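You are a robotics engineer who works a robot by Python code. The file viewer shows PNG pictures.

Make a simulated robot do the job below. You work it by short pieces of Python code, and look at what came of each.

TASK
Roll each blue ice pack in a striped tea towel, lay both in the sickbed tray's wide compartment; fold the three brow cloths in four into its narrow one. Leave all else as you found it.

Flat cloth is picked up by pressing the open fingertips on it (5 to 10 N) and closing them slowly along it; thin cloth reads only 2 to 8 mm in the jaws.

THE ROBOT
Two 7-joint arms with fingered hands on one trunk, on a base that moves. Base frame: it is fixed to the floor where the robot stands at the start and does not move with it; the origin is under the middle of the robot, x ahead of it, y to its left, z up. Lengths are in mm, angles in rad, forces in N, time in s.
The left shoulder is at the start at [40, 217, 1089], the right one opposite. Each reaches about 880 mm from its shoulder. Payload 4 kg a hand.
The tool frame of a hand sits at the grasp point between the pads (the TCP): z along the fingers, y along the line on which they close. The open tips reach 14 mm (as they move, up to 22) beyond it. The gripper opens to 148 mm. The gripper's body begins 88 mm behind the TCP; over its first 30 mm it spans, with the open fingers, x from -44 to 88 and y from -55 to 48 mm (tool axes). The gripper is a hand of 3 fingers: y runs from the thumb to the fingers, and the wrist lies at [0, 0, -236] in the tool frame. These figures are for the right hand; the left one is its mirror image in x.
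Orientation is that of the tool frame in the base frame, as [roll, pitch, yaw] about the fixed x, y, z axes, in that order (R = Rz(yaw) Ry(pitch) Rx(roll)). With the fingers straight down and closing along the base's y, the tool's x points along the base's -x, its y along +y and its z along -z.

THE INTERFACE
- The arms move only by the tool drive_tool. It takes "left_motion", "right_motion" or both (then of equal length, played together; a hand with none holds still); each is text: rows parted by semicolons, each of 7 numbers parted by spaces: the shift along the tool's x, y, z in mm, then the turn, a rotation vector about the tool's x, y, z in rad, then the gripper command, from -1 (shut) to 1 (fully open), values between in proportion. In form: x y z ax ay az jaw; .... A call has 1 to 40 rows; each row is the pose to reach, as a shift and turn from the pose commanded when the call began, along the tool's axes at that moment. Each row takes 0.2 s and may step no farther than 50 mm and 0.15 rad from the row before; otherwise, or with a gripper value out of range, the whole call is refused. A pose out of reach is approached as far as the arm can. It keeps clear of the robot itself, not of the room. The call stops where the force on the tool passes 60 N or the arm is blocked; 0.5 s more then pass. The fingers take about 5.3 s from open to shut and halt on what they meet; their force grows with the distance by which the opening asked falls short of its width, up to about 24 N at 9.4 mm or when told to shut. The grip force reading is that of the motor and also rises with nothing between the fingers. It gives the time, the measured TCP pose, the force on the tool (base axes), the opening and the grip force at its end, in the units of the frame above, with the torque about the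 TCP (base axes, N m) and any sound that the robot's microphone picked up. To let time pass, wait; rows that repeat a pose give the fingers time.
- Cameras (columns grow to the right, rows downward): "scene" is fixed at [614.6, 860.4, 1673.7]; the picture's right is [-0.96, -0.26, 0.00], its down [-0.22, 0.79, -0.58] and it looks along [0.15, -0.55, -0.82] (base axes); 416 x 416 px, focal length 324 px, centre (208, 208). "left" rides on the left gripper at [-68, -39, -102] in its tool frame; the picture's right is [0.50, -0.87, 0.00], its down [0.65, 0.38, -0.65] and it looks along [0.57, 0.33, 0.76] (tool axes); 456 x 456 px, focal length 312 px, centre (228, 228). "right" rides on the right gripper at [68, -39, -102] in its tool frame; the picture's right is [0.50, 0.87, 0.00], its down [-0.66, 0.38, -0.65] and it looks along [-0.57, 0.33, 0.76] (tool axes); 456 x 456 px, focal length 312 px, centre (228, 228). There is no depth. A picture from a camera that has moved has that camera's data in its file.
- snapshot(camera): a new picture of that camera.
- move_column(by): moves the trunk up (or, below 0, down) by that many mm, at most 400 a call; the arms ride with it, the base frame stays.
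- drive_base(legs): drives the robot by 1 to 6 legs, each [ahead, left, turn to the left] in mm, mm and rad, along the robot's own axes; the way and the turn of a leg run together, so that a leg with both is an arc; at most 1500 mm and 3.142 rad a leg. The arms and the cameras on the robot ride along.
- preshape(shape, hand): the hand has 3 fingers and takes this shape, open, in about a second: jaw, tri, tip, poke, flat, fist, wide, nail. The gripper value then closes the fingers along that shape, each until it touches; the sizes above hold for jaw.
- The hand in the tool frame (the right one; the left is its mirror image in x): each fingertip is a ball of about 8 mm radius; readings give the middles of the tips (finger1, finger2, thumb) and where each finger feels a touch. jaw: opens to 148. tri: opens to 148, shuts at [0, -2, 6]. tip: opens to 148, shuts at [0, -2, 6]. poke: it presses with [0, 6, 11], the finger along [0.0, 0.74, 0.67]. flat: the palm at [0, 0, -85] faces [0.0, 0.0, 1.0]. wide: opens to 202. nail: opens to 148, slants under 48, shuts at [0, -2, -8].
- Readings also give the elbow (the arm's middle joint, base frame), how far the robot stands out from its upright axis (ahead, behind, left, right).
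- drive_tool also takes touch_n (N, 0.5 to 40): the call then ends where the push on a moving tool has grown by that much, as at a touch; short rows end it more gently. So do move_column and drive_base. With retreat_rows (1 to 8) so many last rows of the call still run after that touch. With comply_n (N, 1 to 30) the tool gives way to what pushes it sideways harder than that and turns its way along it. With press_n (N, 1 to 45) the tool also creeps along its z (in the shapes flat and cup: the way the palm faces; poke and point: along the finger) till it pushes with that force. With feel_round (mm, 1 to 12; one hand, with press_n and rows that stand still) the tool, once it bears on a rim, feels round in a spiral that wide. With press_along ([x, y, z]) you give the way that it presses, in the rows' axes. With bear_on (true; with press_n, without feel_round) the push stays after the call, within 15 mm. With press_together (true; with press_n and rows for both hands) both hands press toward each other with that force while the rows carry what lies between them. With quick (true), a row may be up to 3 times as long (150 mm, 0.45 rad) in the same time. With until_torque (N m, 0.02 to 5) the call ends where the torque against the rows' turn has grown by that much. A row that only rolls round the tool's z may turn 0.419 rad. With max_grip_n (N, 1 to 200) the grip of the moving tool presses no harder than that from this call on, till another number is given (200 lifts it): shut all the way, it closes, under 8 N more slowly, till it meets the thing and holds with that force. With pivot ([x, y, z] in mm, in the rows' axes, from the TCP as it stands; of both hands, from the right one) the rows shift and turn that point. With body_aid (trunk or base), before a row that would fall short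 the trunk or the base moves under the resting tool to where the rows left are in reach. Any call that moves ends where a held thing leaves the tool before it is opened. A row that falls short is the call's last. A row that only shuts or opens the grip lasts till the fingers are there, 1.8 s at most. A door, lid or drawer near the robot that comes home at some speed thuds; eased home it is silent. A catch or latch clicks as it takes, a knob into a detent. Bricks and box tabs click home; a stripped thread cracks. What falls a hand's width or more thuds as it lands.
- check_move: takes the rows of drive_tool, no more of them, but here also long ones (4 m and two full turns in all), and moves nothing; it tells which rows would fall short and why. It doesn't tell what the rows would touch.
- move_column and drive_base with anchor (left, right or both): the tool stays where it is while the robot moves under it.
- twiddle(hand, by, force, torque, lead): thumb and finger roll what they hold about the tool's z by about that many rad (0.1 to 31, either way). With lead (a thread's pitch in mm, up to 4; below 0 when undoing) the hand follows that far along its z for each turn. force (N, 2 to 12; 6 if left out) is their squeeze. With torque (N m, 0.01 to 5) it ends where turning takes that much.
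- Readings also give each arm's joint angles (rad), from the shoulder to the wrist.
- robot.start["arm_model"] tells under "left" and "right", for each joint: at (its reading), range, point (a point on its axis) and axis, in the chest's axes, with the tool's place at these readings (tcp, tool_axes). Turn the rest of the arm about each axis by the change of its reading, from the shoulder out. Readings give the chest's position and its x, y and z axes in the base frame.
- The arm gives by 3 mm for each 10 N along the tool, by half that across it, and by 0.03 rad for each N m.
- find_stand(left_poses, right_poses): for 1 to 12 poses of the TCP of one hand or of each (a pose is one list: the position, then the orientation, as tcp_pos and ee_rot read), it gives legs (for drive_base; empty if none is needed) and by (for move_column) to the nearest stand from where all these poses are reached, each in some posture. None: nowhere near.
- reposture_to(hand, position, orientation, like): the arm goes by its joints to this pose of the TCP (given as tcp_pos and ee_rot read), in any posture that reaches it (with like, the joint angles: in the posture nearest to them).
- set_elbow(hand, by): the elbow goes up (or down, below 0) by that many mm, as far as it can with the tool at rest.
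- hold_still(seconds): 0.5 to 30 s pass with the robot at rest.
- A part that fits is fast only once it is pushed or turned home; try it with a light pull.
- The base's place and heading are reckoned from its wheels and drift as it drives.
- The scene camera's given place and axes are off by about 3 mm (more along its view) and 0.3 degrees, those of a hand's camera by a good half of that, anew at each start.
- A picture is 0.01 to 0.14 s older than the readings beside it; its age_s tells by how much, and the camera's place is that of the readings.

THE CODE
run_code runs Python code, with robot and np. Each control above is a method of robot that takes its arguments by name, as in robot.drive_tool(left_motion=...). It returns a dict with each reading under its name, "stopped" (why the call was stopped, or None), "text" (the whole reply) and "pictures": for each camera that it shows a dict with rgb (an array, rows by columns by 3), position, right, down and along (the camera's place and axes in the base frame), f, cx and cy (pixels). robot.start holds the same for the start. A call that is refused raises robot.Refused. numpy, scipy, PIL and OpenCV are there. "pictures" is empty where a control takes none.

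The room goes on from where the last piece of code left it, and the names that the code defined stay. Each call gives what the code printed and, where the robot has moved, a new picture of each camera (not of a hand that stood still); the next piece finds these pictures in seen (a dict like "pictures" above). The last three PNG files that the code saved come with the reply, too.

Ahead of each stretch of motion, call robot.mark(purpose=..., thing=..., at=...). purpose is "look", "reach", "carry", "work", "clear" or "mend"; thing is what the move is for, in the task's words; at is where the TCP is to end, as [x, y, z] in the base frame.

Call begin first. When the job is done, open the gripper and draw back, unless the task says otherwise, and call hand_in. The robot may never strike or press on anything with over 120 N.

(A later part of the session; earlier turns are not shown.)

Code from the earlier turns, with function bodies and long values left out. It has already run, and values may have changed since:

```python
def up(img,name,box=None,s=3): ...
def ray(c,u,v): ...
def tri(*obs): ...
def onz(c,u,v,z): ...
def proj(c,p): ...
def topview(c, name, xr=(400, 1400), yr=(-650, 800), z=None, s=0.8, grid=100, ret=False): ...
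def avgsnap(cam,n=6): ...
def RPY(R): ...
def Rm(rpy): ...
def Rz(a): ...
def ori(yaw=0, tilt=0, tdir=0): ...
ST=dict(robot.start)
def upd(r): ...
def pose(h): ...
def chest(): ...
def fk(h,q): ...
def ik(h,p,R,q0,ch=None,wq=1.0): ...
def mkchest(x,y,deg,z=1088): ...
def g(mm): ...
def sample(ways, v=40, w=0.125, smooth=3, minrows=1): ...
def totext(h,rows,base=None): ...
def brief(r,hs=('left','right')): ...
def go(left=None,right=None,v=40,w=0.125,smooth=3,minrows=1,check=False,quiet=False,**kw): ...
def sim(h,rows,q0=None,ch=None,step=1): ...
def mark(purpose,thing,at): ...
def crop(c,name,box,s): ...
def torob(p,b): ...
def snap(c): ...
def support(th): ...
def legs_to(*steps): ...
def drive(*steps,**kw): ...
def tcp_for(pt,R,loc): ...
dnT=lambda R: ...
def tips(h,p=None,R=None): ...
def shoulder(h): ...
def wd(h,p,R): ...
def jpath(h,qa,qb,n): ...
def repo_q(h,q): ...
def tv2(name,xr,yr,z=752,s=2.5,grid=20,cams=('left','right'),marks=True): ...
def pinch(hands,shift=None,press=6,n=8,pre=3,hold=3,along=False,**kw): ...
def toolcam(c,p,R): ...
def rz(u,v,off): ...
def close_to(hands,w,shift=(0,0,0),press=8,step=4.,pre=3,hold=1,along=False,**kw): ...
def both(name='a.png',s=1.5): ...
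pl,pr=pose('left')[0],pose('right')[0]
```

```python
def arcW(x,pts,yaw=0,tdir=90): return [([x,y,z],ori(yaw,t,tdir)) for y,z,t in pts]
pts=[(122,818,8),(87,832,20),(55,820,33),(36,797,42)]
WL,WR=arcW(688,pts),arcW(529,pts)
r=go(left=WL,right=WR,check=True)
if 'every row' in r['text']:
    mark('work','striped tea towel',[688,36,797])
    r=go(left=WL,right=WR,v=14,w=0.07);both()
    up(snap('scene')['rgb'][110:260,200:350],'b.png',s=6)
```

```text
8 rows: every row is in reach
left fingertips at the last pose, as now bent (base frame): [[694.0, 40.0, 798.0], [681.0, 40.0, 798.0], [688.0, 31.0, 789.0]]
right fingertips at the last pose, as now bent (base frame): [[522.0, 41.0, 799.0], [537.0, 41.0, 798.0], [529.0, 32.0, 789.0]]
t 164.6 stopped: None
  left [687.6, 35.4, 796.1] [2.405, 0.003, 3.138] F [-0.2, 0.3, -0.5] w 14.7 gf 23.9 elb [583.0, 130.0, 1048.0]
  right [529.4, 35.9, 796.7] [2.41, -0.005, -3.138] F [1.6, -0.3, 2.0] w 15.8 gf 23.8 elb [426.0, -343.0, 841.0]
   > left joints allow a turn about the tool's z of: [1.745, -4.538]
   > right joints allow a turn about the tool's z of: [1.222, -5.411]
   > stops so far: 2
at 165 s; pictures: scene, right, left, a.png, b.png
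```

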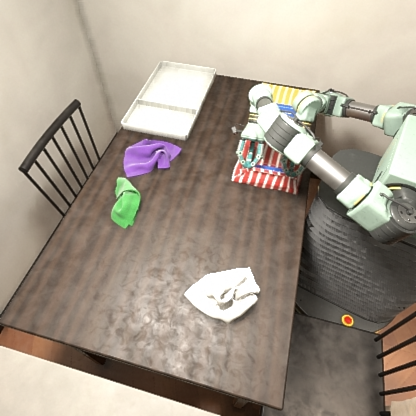

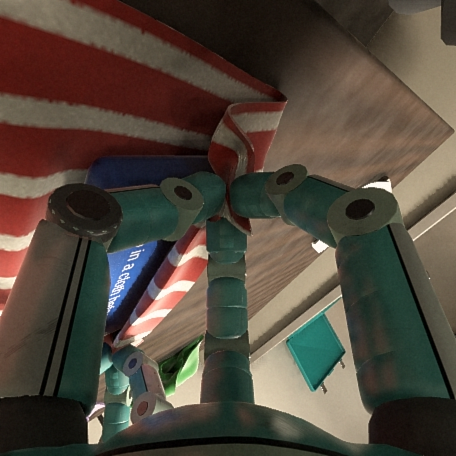

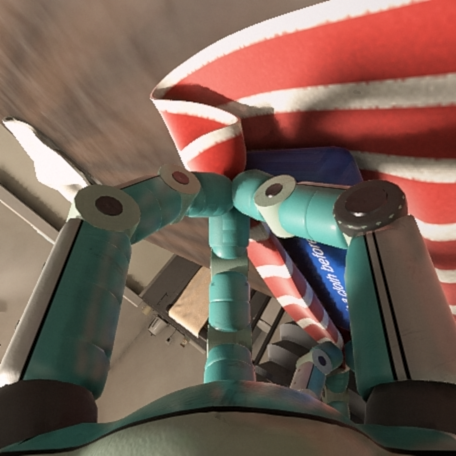

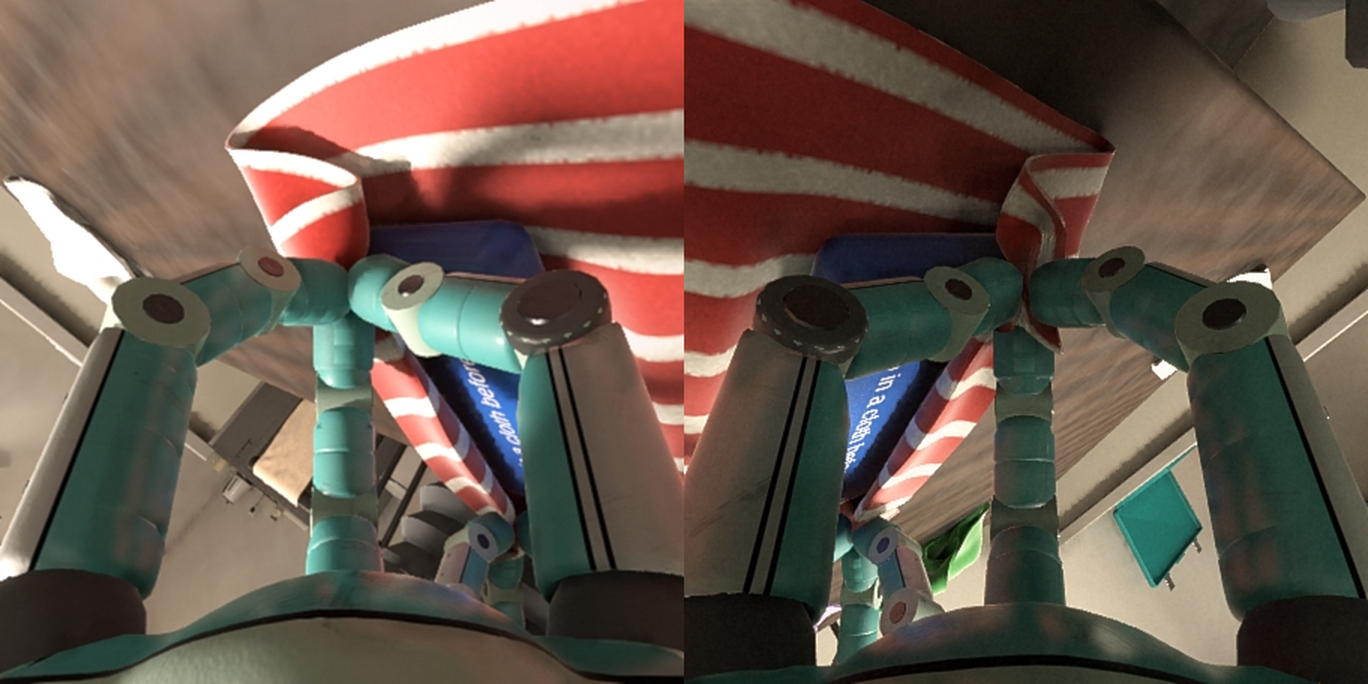

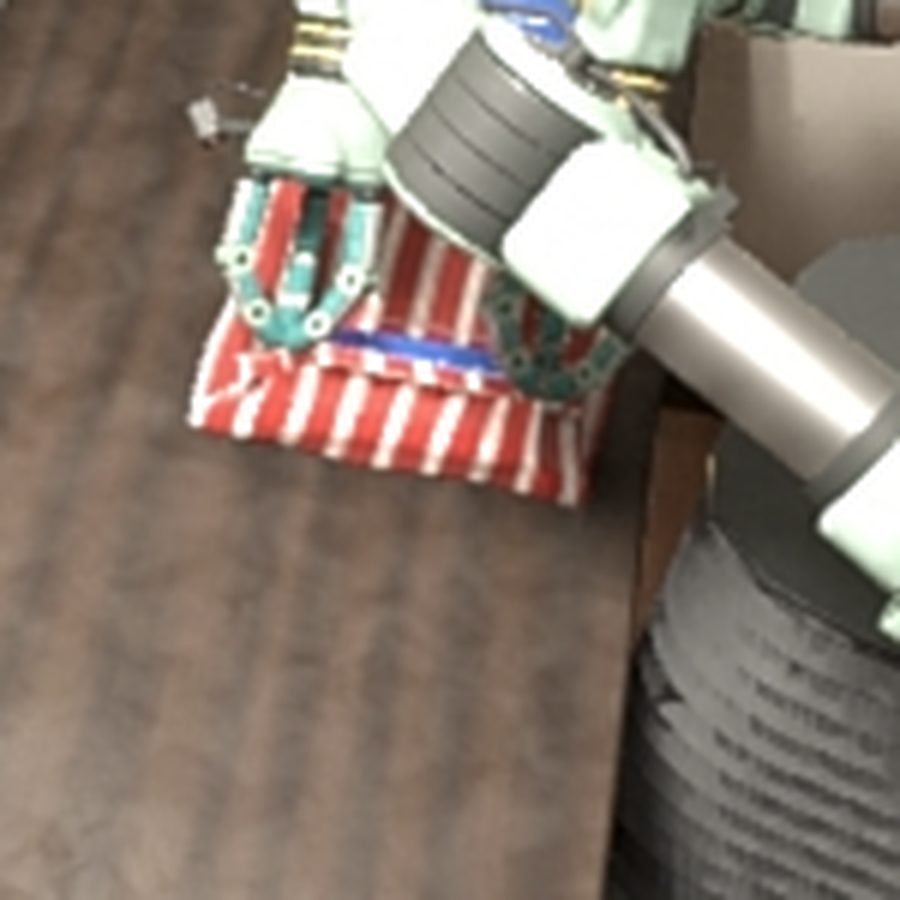

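```python
tv2('a.png',(460,760),(-80,140),z=753,s=2.2,cams=('left','right','scene'))
tv2('b.png',(460,760),(-80,140),z=777,s=2.2,cams=('left','right','scene'))
print(ST['right_joint angles'])
```

```text
[1.155, 0.461, -0.983, 2.135, -1.998, 1.662, 2.374]
at 165 s; pictures: a.png, b.png
```

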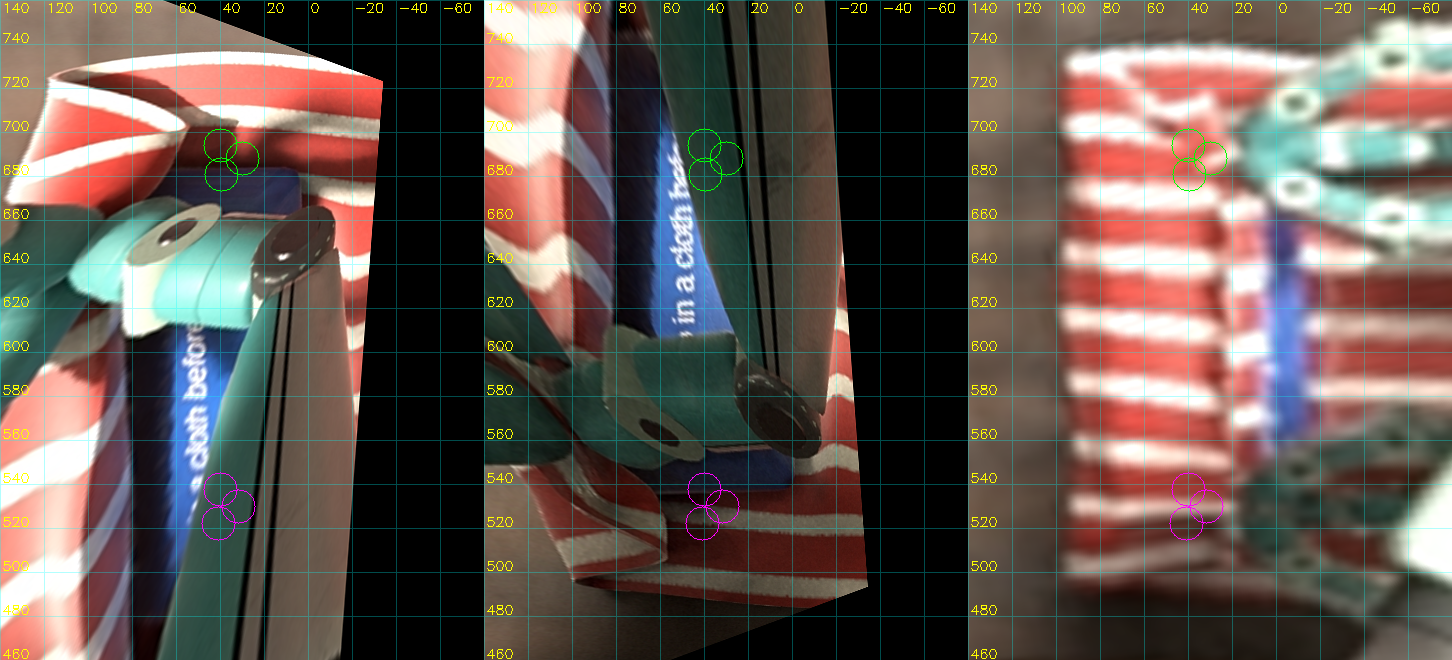

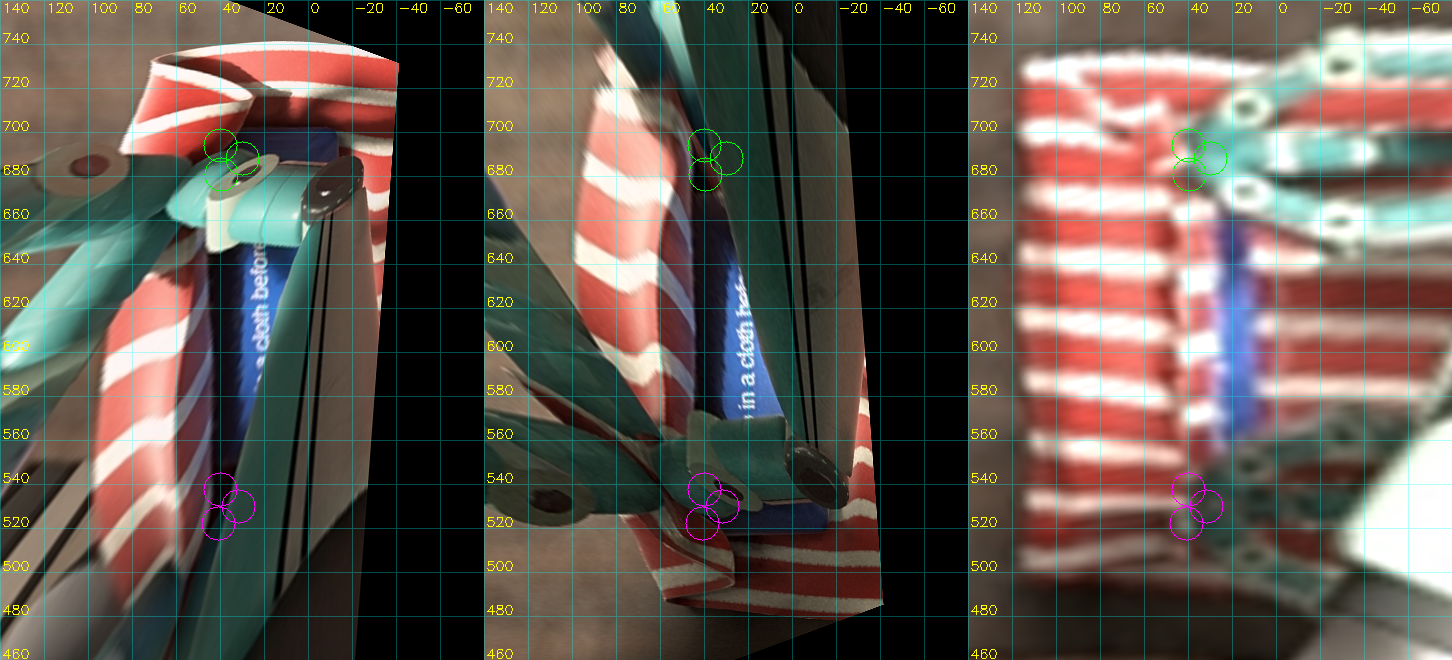

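```python
R42=ori(0,42,90)
r=go(left=[([688,25,795],R42)],right=[([529,25,795],R42)],v=6,smooth=1,quiet=True)
mark('clear','striped tea towel',[688,-40,830])
r=go(left=[([688,18,804],R42,g(40))],right=[([529,18,804],R42,g(40))],minrows=8,smooth=1,quiet=True)
r=go(left=[([688,-5,818],ori(0,32,90),g(66)),([688,-60,835],ori(0))],right=[([529,-5,818],ori(0,32,90),g(66)),([529,-60,835],ori(0))],v=14,w=0.08)
tv2('a.png',(460,760),(-200,140),z=765,s=1.6,cams=('left','right','scene'))
```

```text
t 170.5 stopped: None
  left [687.6, -57.8, 831.2] [3.136, 0.0, -3.14] F [0.4, 0.8, 0.0] w 66.7 gf 0.1 elb [618.0, 210.0, 1024.0]
  right [529.4, -59.4, 834.7] [-3.14, -0.007, 3.142] F [-0.1, 0.9, 0.2] w 64.9 gf 0.0 elb [459.0, -323.0, 1021.0]
   > left joints allow a turn about the tool's z of: [2.094, -4.189]
   > right joints allow a turn about the tool's z of: [1.222, -5.236]
   > stops so far: 2
at 170 s; pictures: scene, right, left, a.png
```

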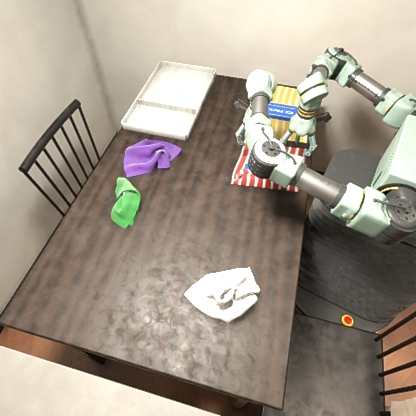

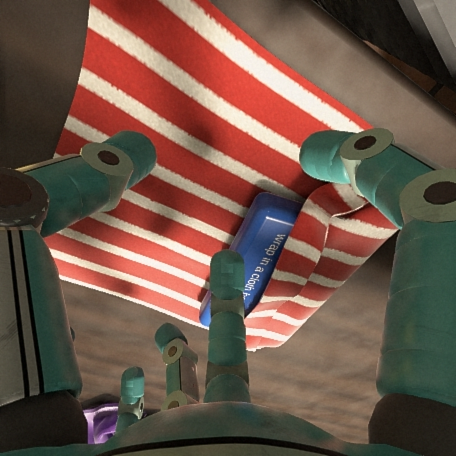

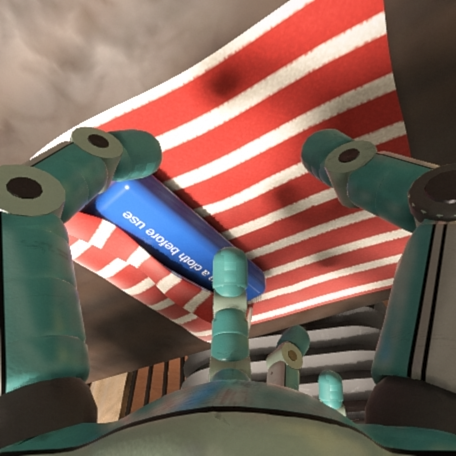

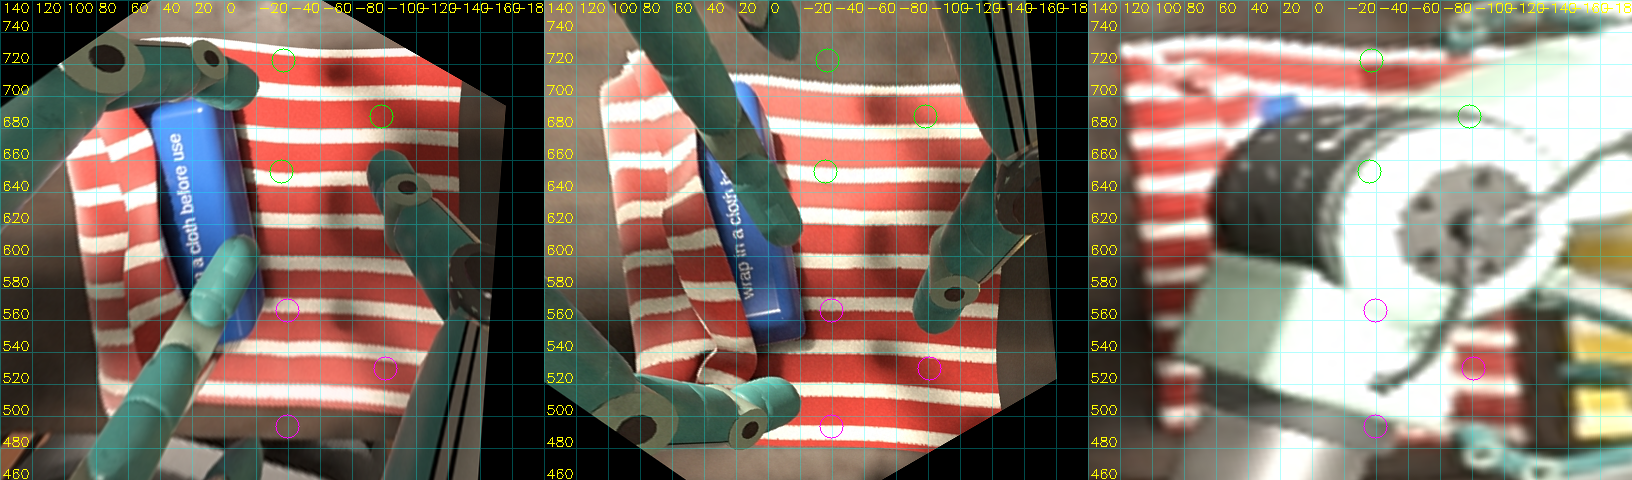

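```python
Rn=snap('right');Ln=snap('left')
crop(Rn,'a.png',(180,140,420,370),4.5);crop(Ln,'b.png',(20,140,290,360),4)
```

```text
at 170 s; pictures: a.png, b.png
```

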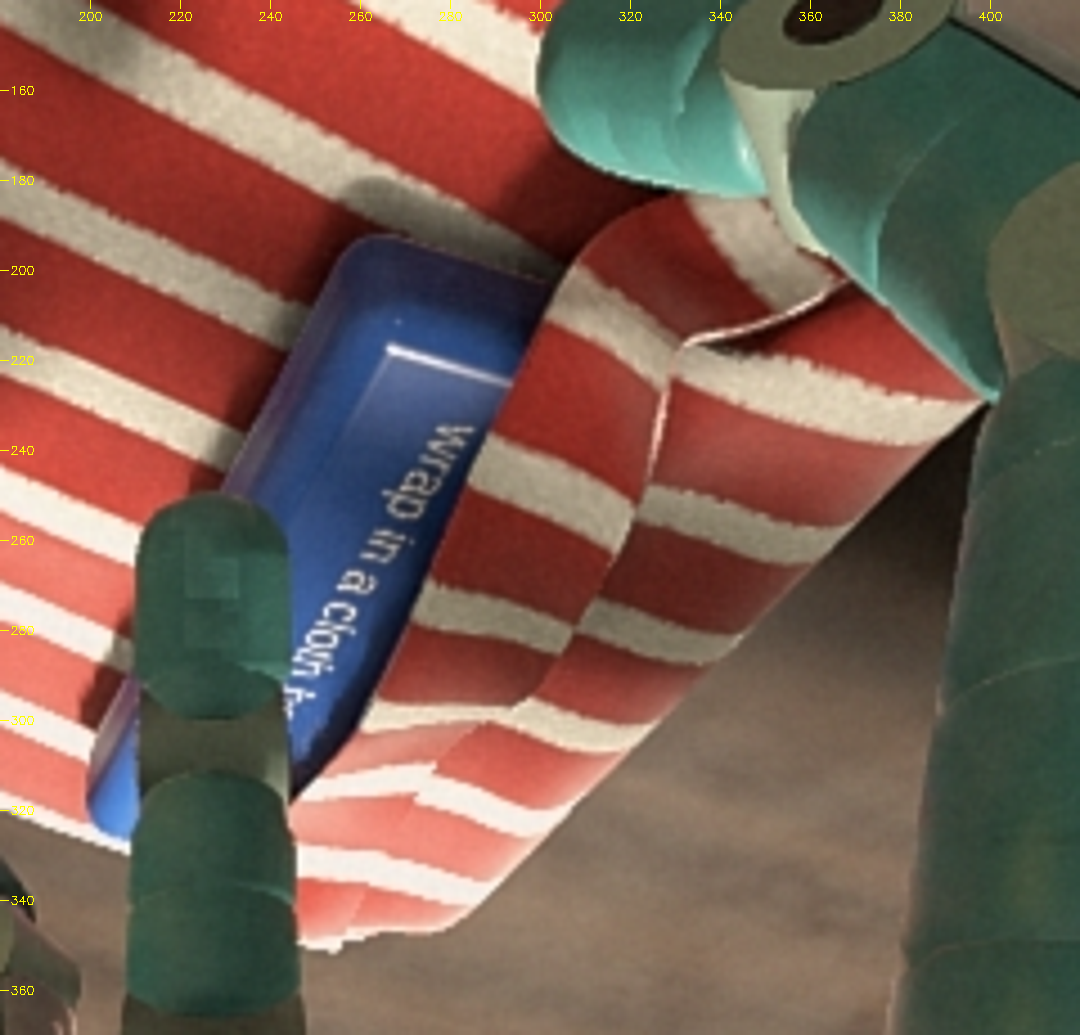

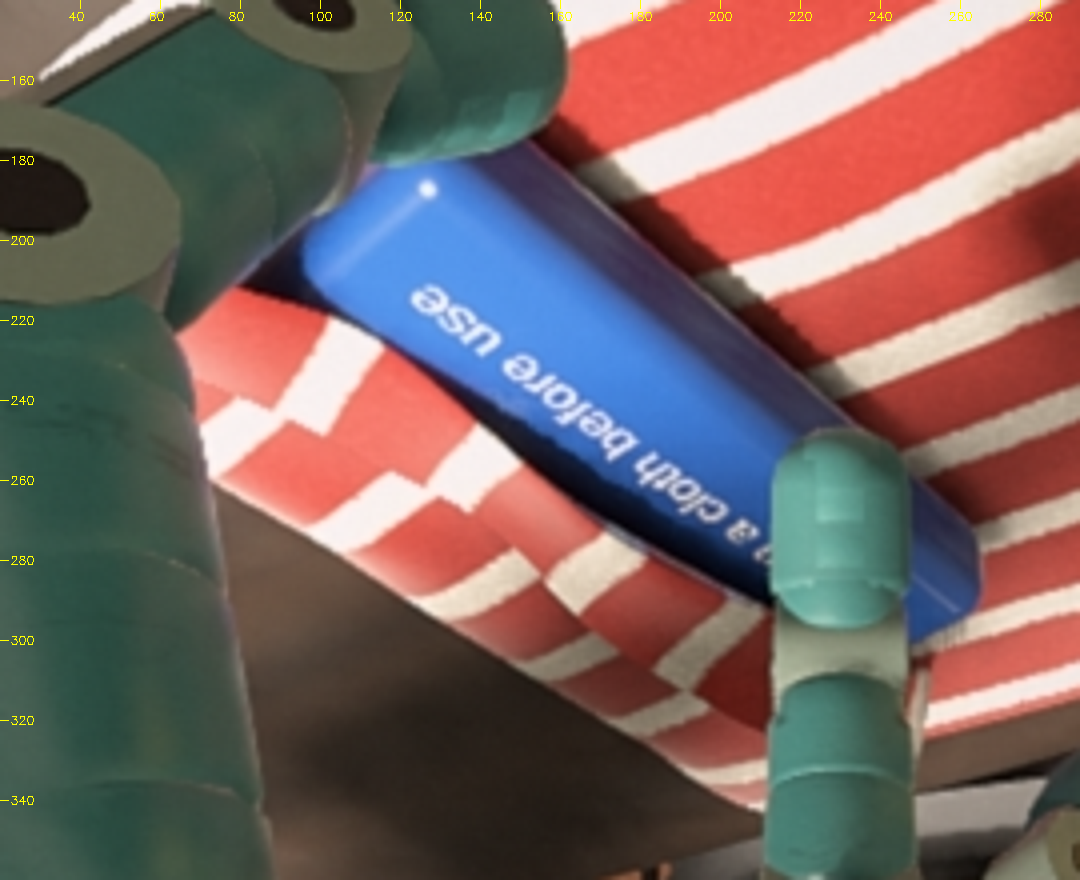

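```python
mark('reach','striped tea towel',[684,-158,795])
r=go(left=[([684,-130,820],ori(0),g(72)),([684,-158,795],ori(0))],right=[([530,-130,820],ori(0),g(72)),([530,-158,795],ori(0))],v=18)
tv2('a.png',(460,760),(-230,20),z=753,s=2.6)
print(tips('left'),tips('right'))
```

```text
t 172.7 stopped: None
  left [684.2, -159.1, 795.0] [-3.14, 0.0, -3.138] F [-0.4, 0.7, 0.2] w 71.9 gf 0.1 elb [576.0, 102.0, 1005.0]
  right [529.2, -158.2, 795.3] [3.14, 0.0, 3.142] F [-0.2, 0.5, 0.6] w 70.8 gf 0.1 elb [397.0, -401.0, 996.0]
   > left joints allow a turn about the tool's z of: [2.094, -4.189]
   > right joints allow a turn about the tool's z of: [1.396, -5.236]
   > stops so far: 2
[[ 722.4 -136.4  789. ]
 [ 645.4 -137.5  788.8]
 [ 684.2 -202.1  788.7]] [[ 492.2 -135.6  789.6]
 [ 567.2 -136.5  789.4]
 [ 529.1 -201.7  789.1]]
at 173 s; pictures: scene, right, left, a.png
```

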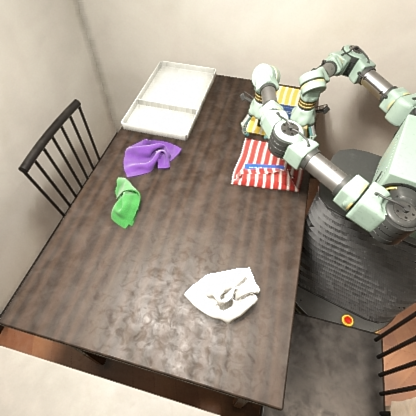

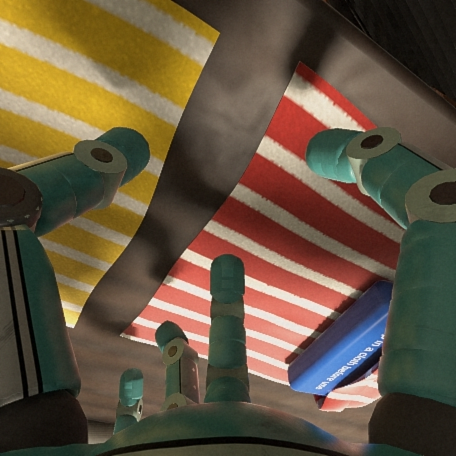

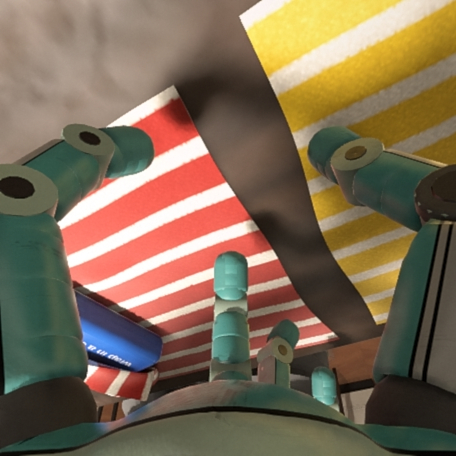

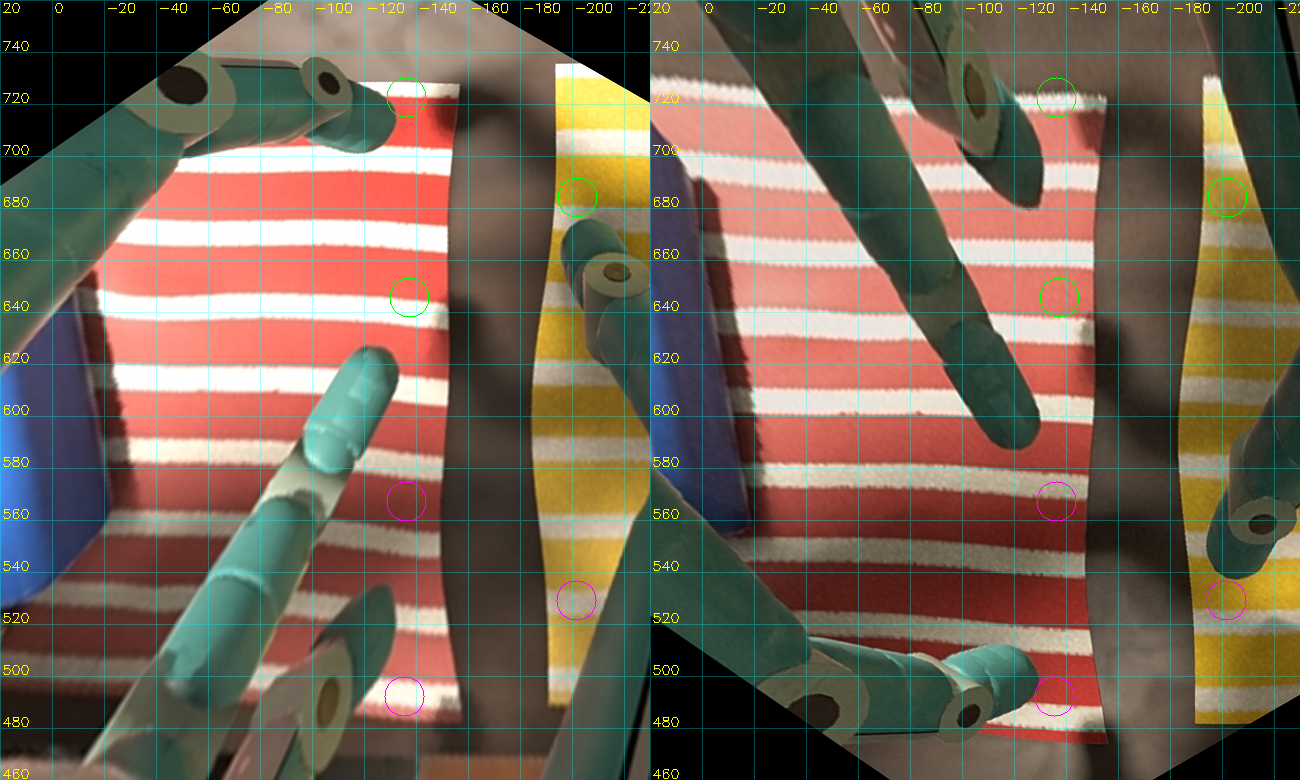

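```python
R8=ori(0,8,-90)
r=go(left=[([686,-165,769],R8),([668,-148,767],R8)],right=[([521,-163,769],R8),([539,-146,767],R8)],check=True)
mark('reach','striped tea towel',[686,-165,770])
r=go(left=[([686,-165,782],R8,g(68)),([686,-165,770],R8)],right=[([521,-163,782],R8,g(68)),([521,-163,770],R8)],v=[10,6],smooth=2,quiet=True)
print(tips('left'),tips('right'))
mark('work','striped tea towel',[668,-148,766])
r=close_to(['left','right'],0,shift={'left':[-18,17,-2],'right':[18,17,-2]},pre=4,hold=3,press=7);both()
print(ST['left_fingertips'],ST['right_fingertips'])
```

```text
4 rows: every row is in reach
left fingertips at the last pose, as now bent (base frame): [[706.0, -127.0, 758.0], [630.0, -128.0, 759.0], [668.0, -192.0, 768.0]]
right fingertips at the last pose, as now bent (base frame): [[503.0, -125.0, 758.0], [578.0, -125.0, 758.0], [540.0, -191.0, 767.0]]
[[ 722.4 -144.6  762.1]
 [ 649.8 -145.4  762.6]
 [ 686.6 -207.7  770.9]] [[ 486.2 -142.7  761. ]
 [ 557.9 -143.   760.6]
 [ 521.6 -205.8  769.5]]
t 179.5 stopped: None
  left [667.2, -149.2, 767.1] [-2.995, 0.002, -3.142] F [0.3, -1.8, 11.0] w 0.0 gf 24.1 elb [606.0, 157.0, 961.0]
  right [539.1, -146.9, 766.8] [-3.002, 0.004, -3.142] F [-1.7, -1.7, 10.8] w 0.0 gf 24.0 elb [428.0, -370.0, 996.0]
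   > left joints allow a turn about the tool's z of: [2.269, -4.014]
   > right joints allow a turn about the tool's z of: [1.396, -5.236]
   > stops so far: 2
[[-5.3, 1.0, 6.2], [5.0, 1.8, 6.4], [0.1, -6.6, 9.2]] [[7.3, 1.4, 6.9], [-4.3, 1.8, 6.6], [-0.1, -7.6, 8.7]]
at 180 s; pictures: scene, right, left, a.png
```

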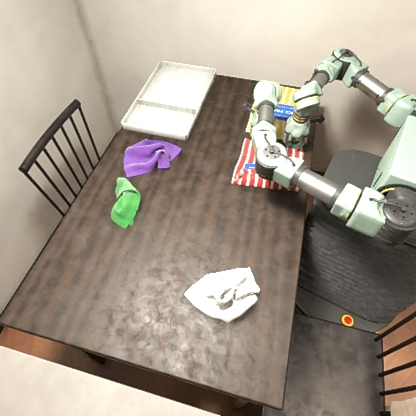

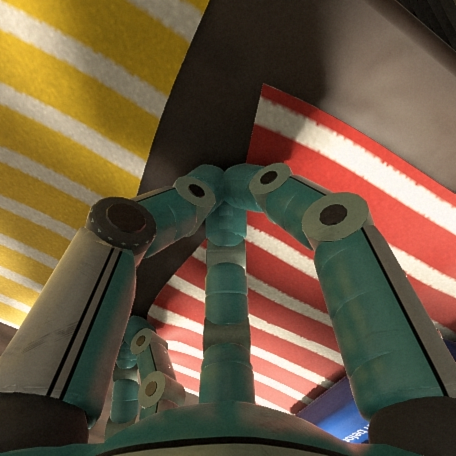

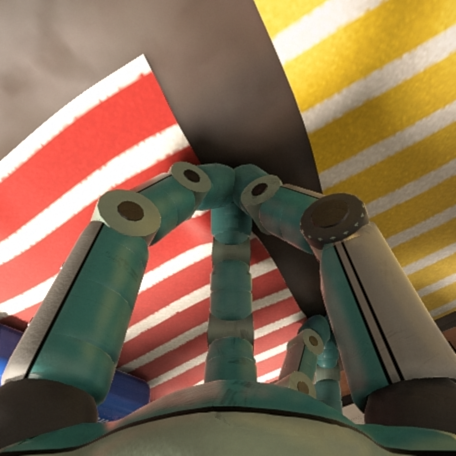

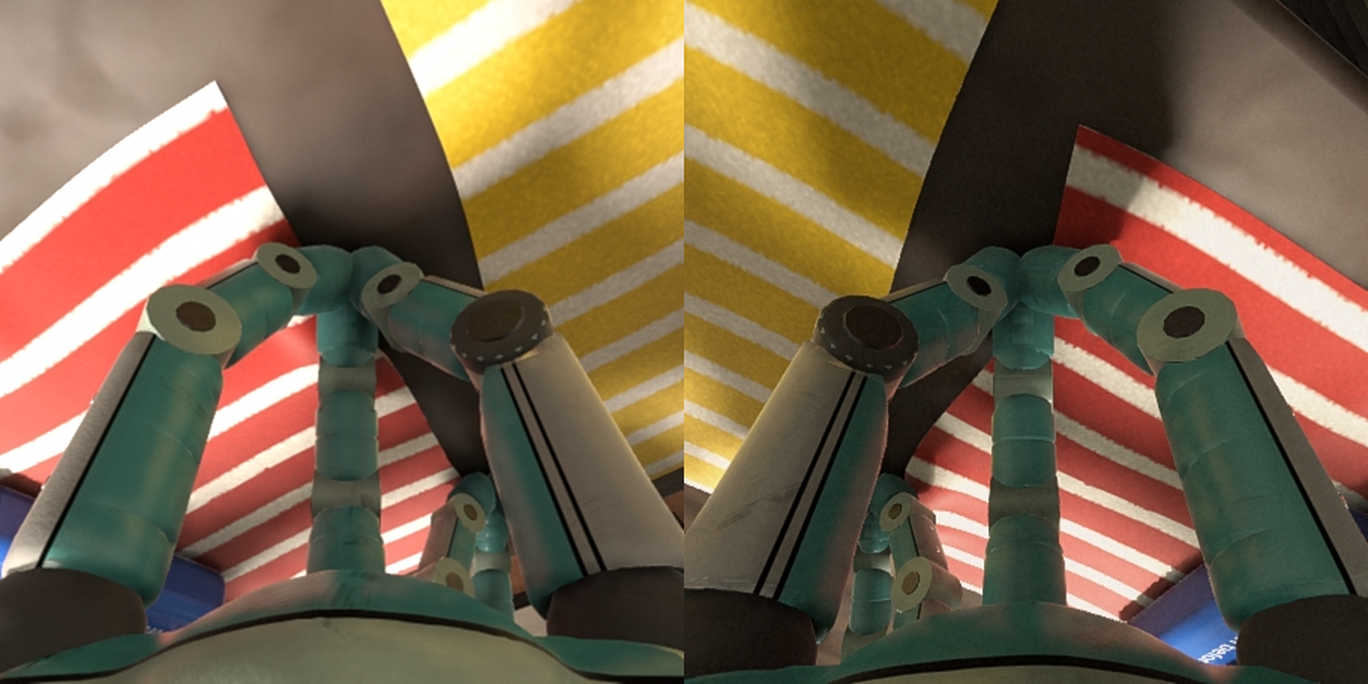

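```python
tv2('a.png',(460,760),(-230,20),z=753,s=2.6)
```

```text
at 180 s; pictures: a.png
```

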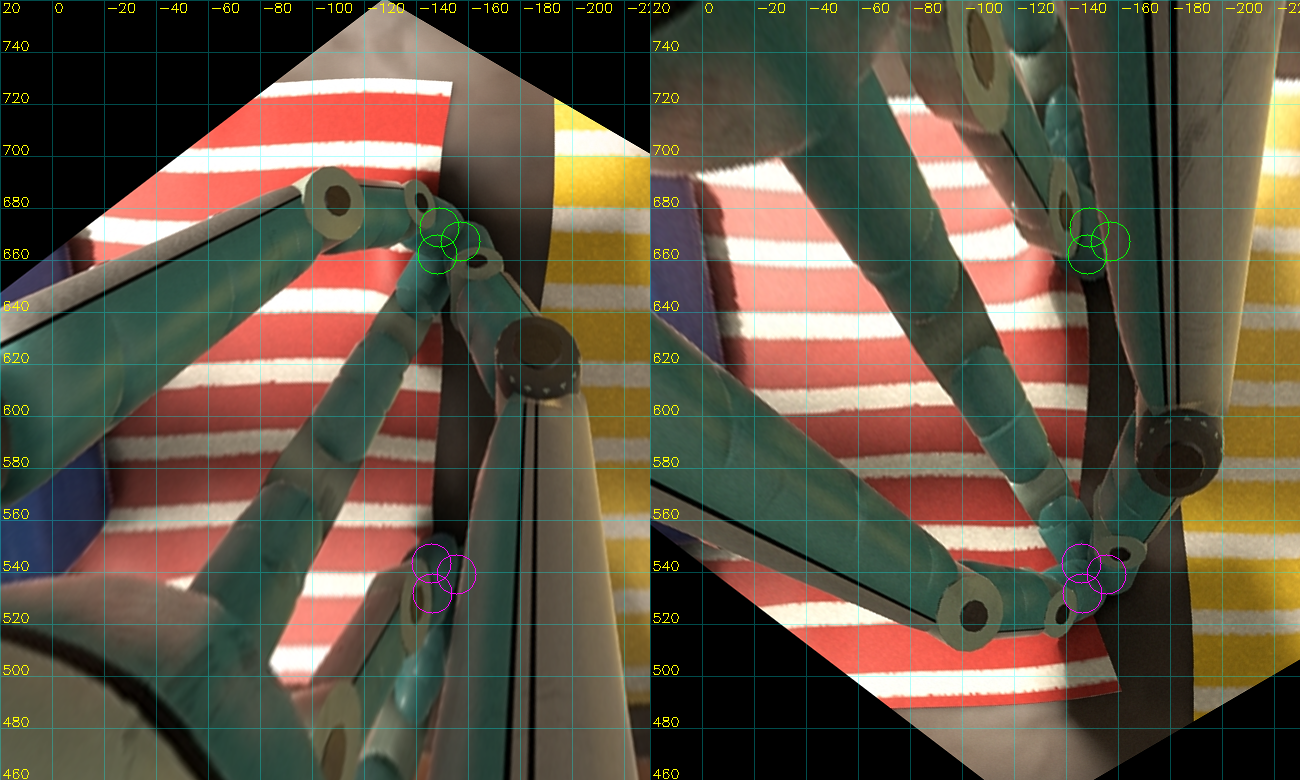

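```python
mark('mend','striped tea towel',[684,-138,767])
RL,RR=ori(-60),ori(60)
r=go(left=[([670,-146,795],ori(-15),g(72)),([684,-139,790],RL)],right=[([537,-144,795],ori(15),g(72)),([530,-138,790],RR)],v=12,w=0.09,quiet=True)
r=go(left=[([684,-139,768],RL)],right=[([530,-138,768],RR)],v=8,smooth=2)
print(tips('left'),tips('right'));tv2('b.png',(460,760),(-230,20),z=753,s=2.2)
```

```text
t 184.4 stopped: None
  left [684.1, -139.4, 767.9] [-3.14, 0.005, 2.089] F [0.1, 0.0, 0.5] w 71.5 gf 0.1 elb [592.0, 130.0, 1002.0]
  right [530.0, -138.1, 767.9] [-3.136, 0.0, -2.089] F [0.5, 0.2, 0.5] w 72.2 gf 0.1 elb [408.0, -389.0, 1005.0]
   > left joints allow a turn about the tool's z of: [1.047, -5.236]
   > right joints allow a turn about the tool's z of: [2.443, -4.189]
   > stops so far: 2
[[ 722.2 -161.4  762.2]
 [ 684.7  -95.6  761.5]
 [ 645.9 -161.5  761.7]] [[ 492.8 -161.1  761.5]
 [ 529.8  -94.1  761.4]
 [ 568.  -160.2  761.8]]
at 184 s; pictures: scene, right, left, b.png
```

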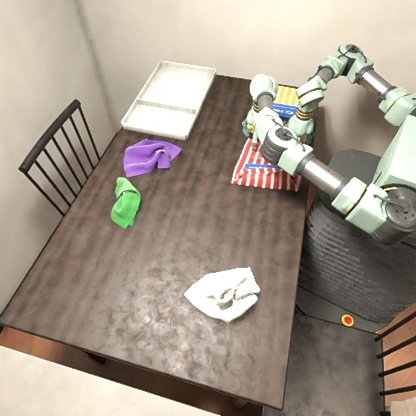

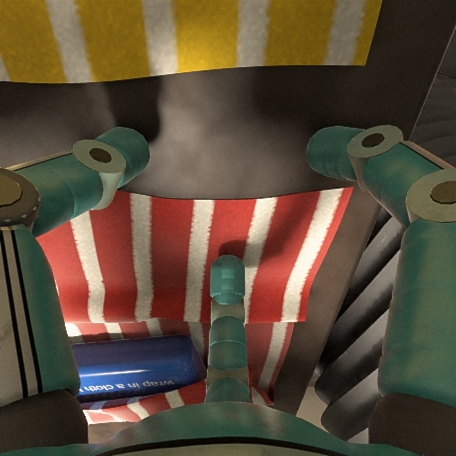

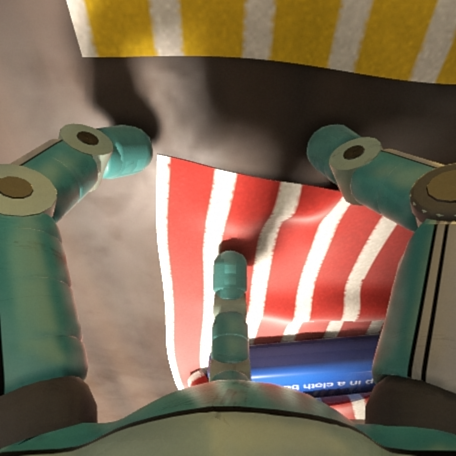

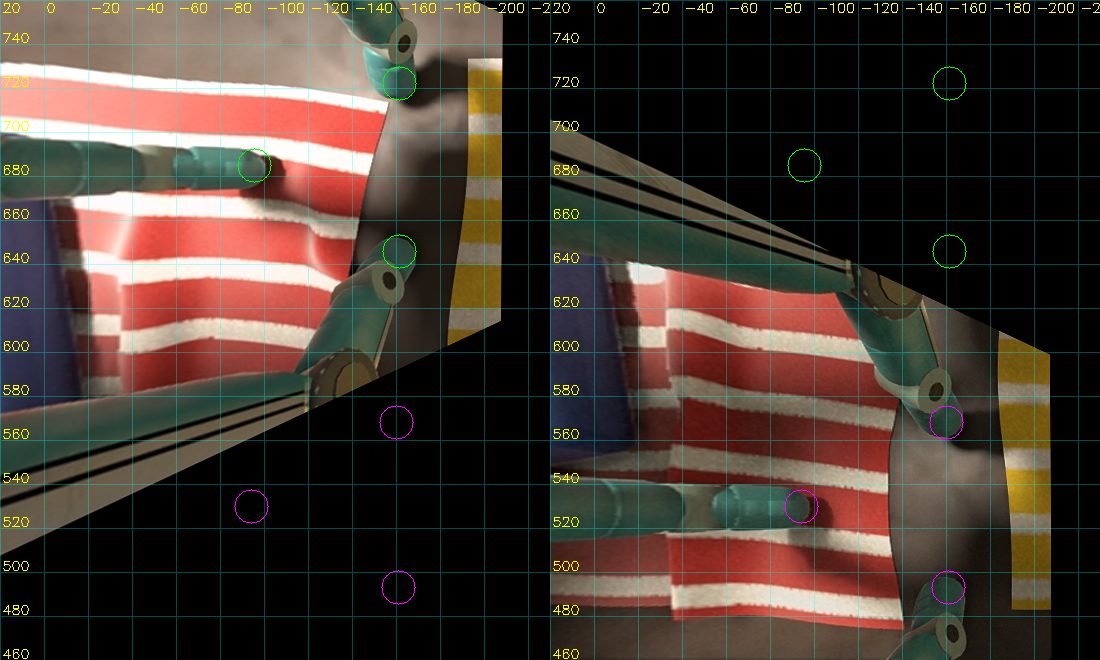

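```python
mark('work','striped tea towel',[680,-130,790])
r=close_to(['left','right'],0,shift={'left':[-6,4,-1],'right':[0,10,-1]},pre=4,hold=3,press=8);both()
print(ST['left_fingertips'],ST['right_fingertips'])
pl,pr=pose('left')[0],pose('right')[0]
r=go(left=[(pl+[0,6,30],RL)],right=[(pr+[0,6,30],RR)],v=8,smooth=2)
```

```text
t 194.7 stopped: None
  left [677.9, -135.7, 763.4] [-3.14, 0.009, 2.087] F [-0.1, -0.5, 8.4] w 14.3 gf 23.7 elb [595.0, 137.0, 999.0]
  right [530.4, -129.0, 762.3] [-3.128, 0.002, -2.091] F [2.0, -1.4, 8.1] w 13.2 gf 24.4 elb [415.0, -383.0, 1000.0]
   > left_touch: [-, -, [2.8, -10.8, 11.6]]
   > right_touch: [-, -, [0.1, -11.3, 11.1]]
   > left joints allow a turn about the tool's z of: [1.222, -5.061]
   > right joints allow a turn about the tool's z of: [2.443, -4.363]
   > stops so far: 2
[[-8.7, 3.2, 2.4], [5.6, 3.8, 2.0], [-0.8, -10.2, 4.0]] [[4.9, 4.1, 1.4], [-5.5, 3.6, 2.1], [-0.3, -9.9, 3.5]]
t 196.2 stopped: None
  left [678.1, -129.3, 789.8] [-3.142, -0.002, 2.096] F [-0.6, 0.4, -0.5] w 13.9 gf 24.1 elb [594.0, 140.0, 1018.0]
  right [530.4, -122.1, 789.0] [3.133, -0.005, -2.091] F [0.8, 0.0, -0.7] w 12.8 gf 23.9 elb [418.0, -376.0, 1017.0]
   > left joints allow a turn about the tool's z of: [1.047, -5.236]
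   > right joints allow a turn about the tool's z of: [2.443, -4.189]
   > stops so far: 2
at 196 s; pictures: scene, right, left, a.png
```

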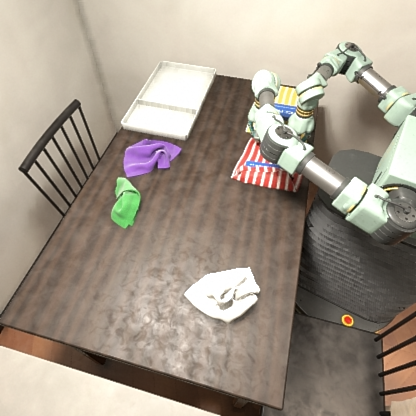

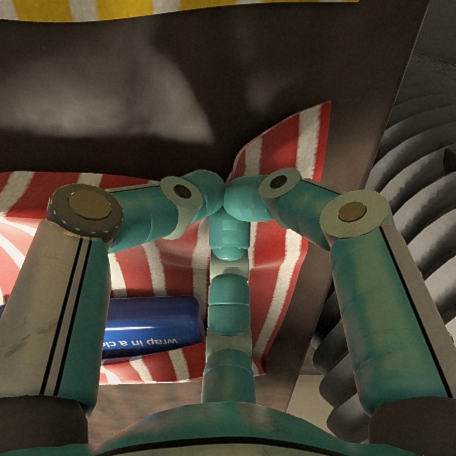

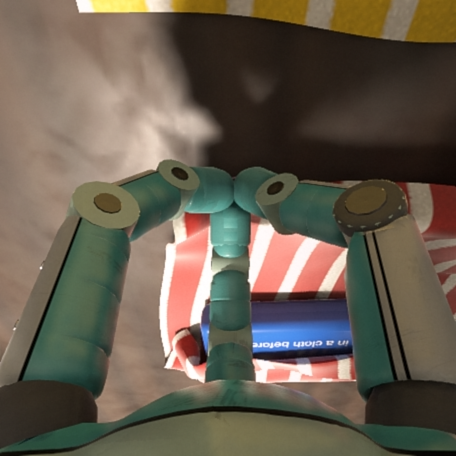

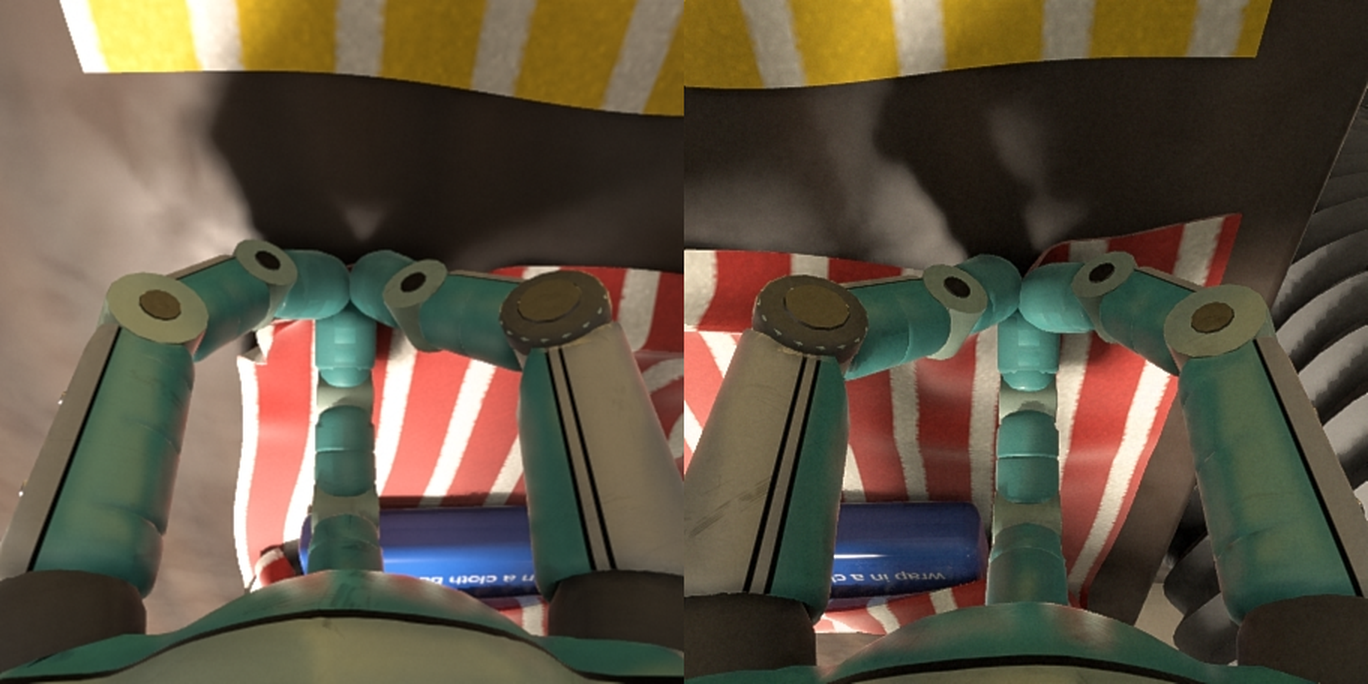

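```python
Ln=snap('left');Rn=snap('right')
crop(Ln,'a.png',(140,150,456,400),3.5);crop(Rn,'b.png',(0,150,340,400),3.5)
print([onz(Ln,u,v,753).round() for u,v in [(260,299),(340,299)]],[onz(Rn,u,v,753).round() for u,v in [(110,296),(195,296)]])
tv2('c.png',(460,760),(-180,140),z=776,s=1.7,cams=('left','right','scene'))
```

```text
[array([654., -18., 753.]), array([596., -18., 753.])] [array([613., -19., 753.]), array([553., -18., 753.])]
at 196 s; pictures: a.png, b.png, c.png
```

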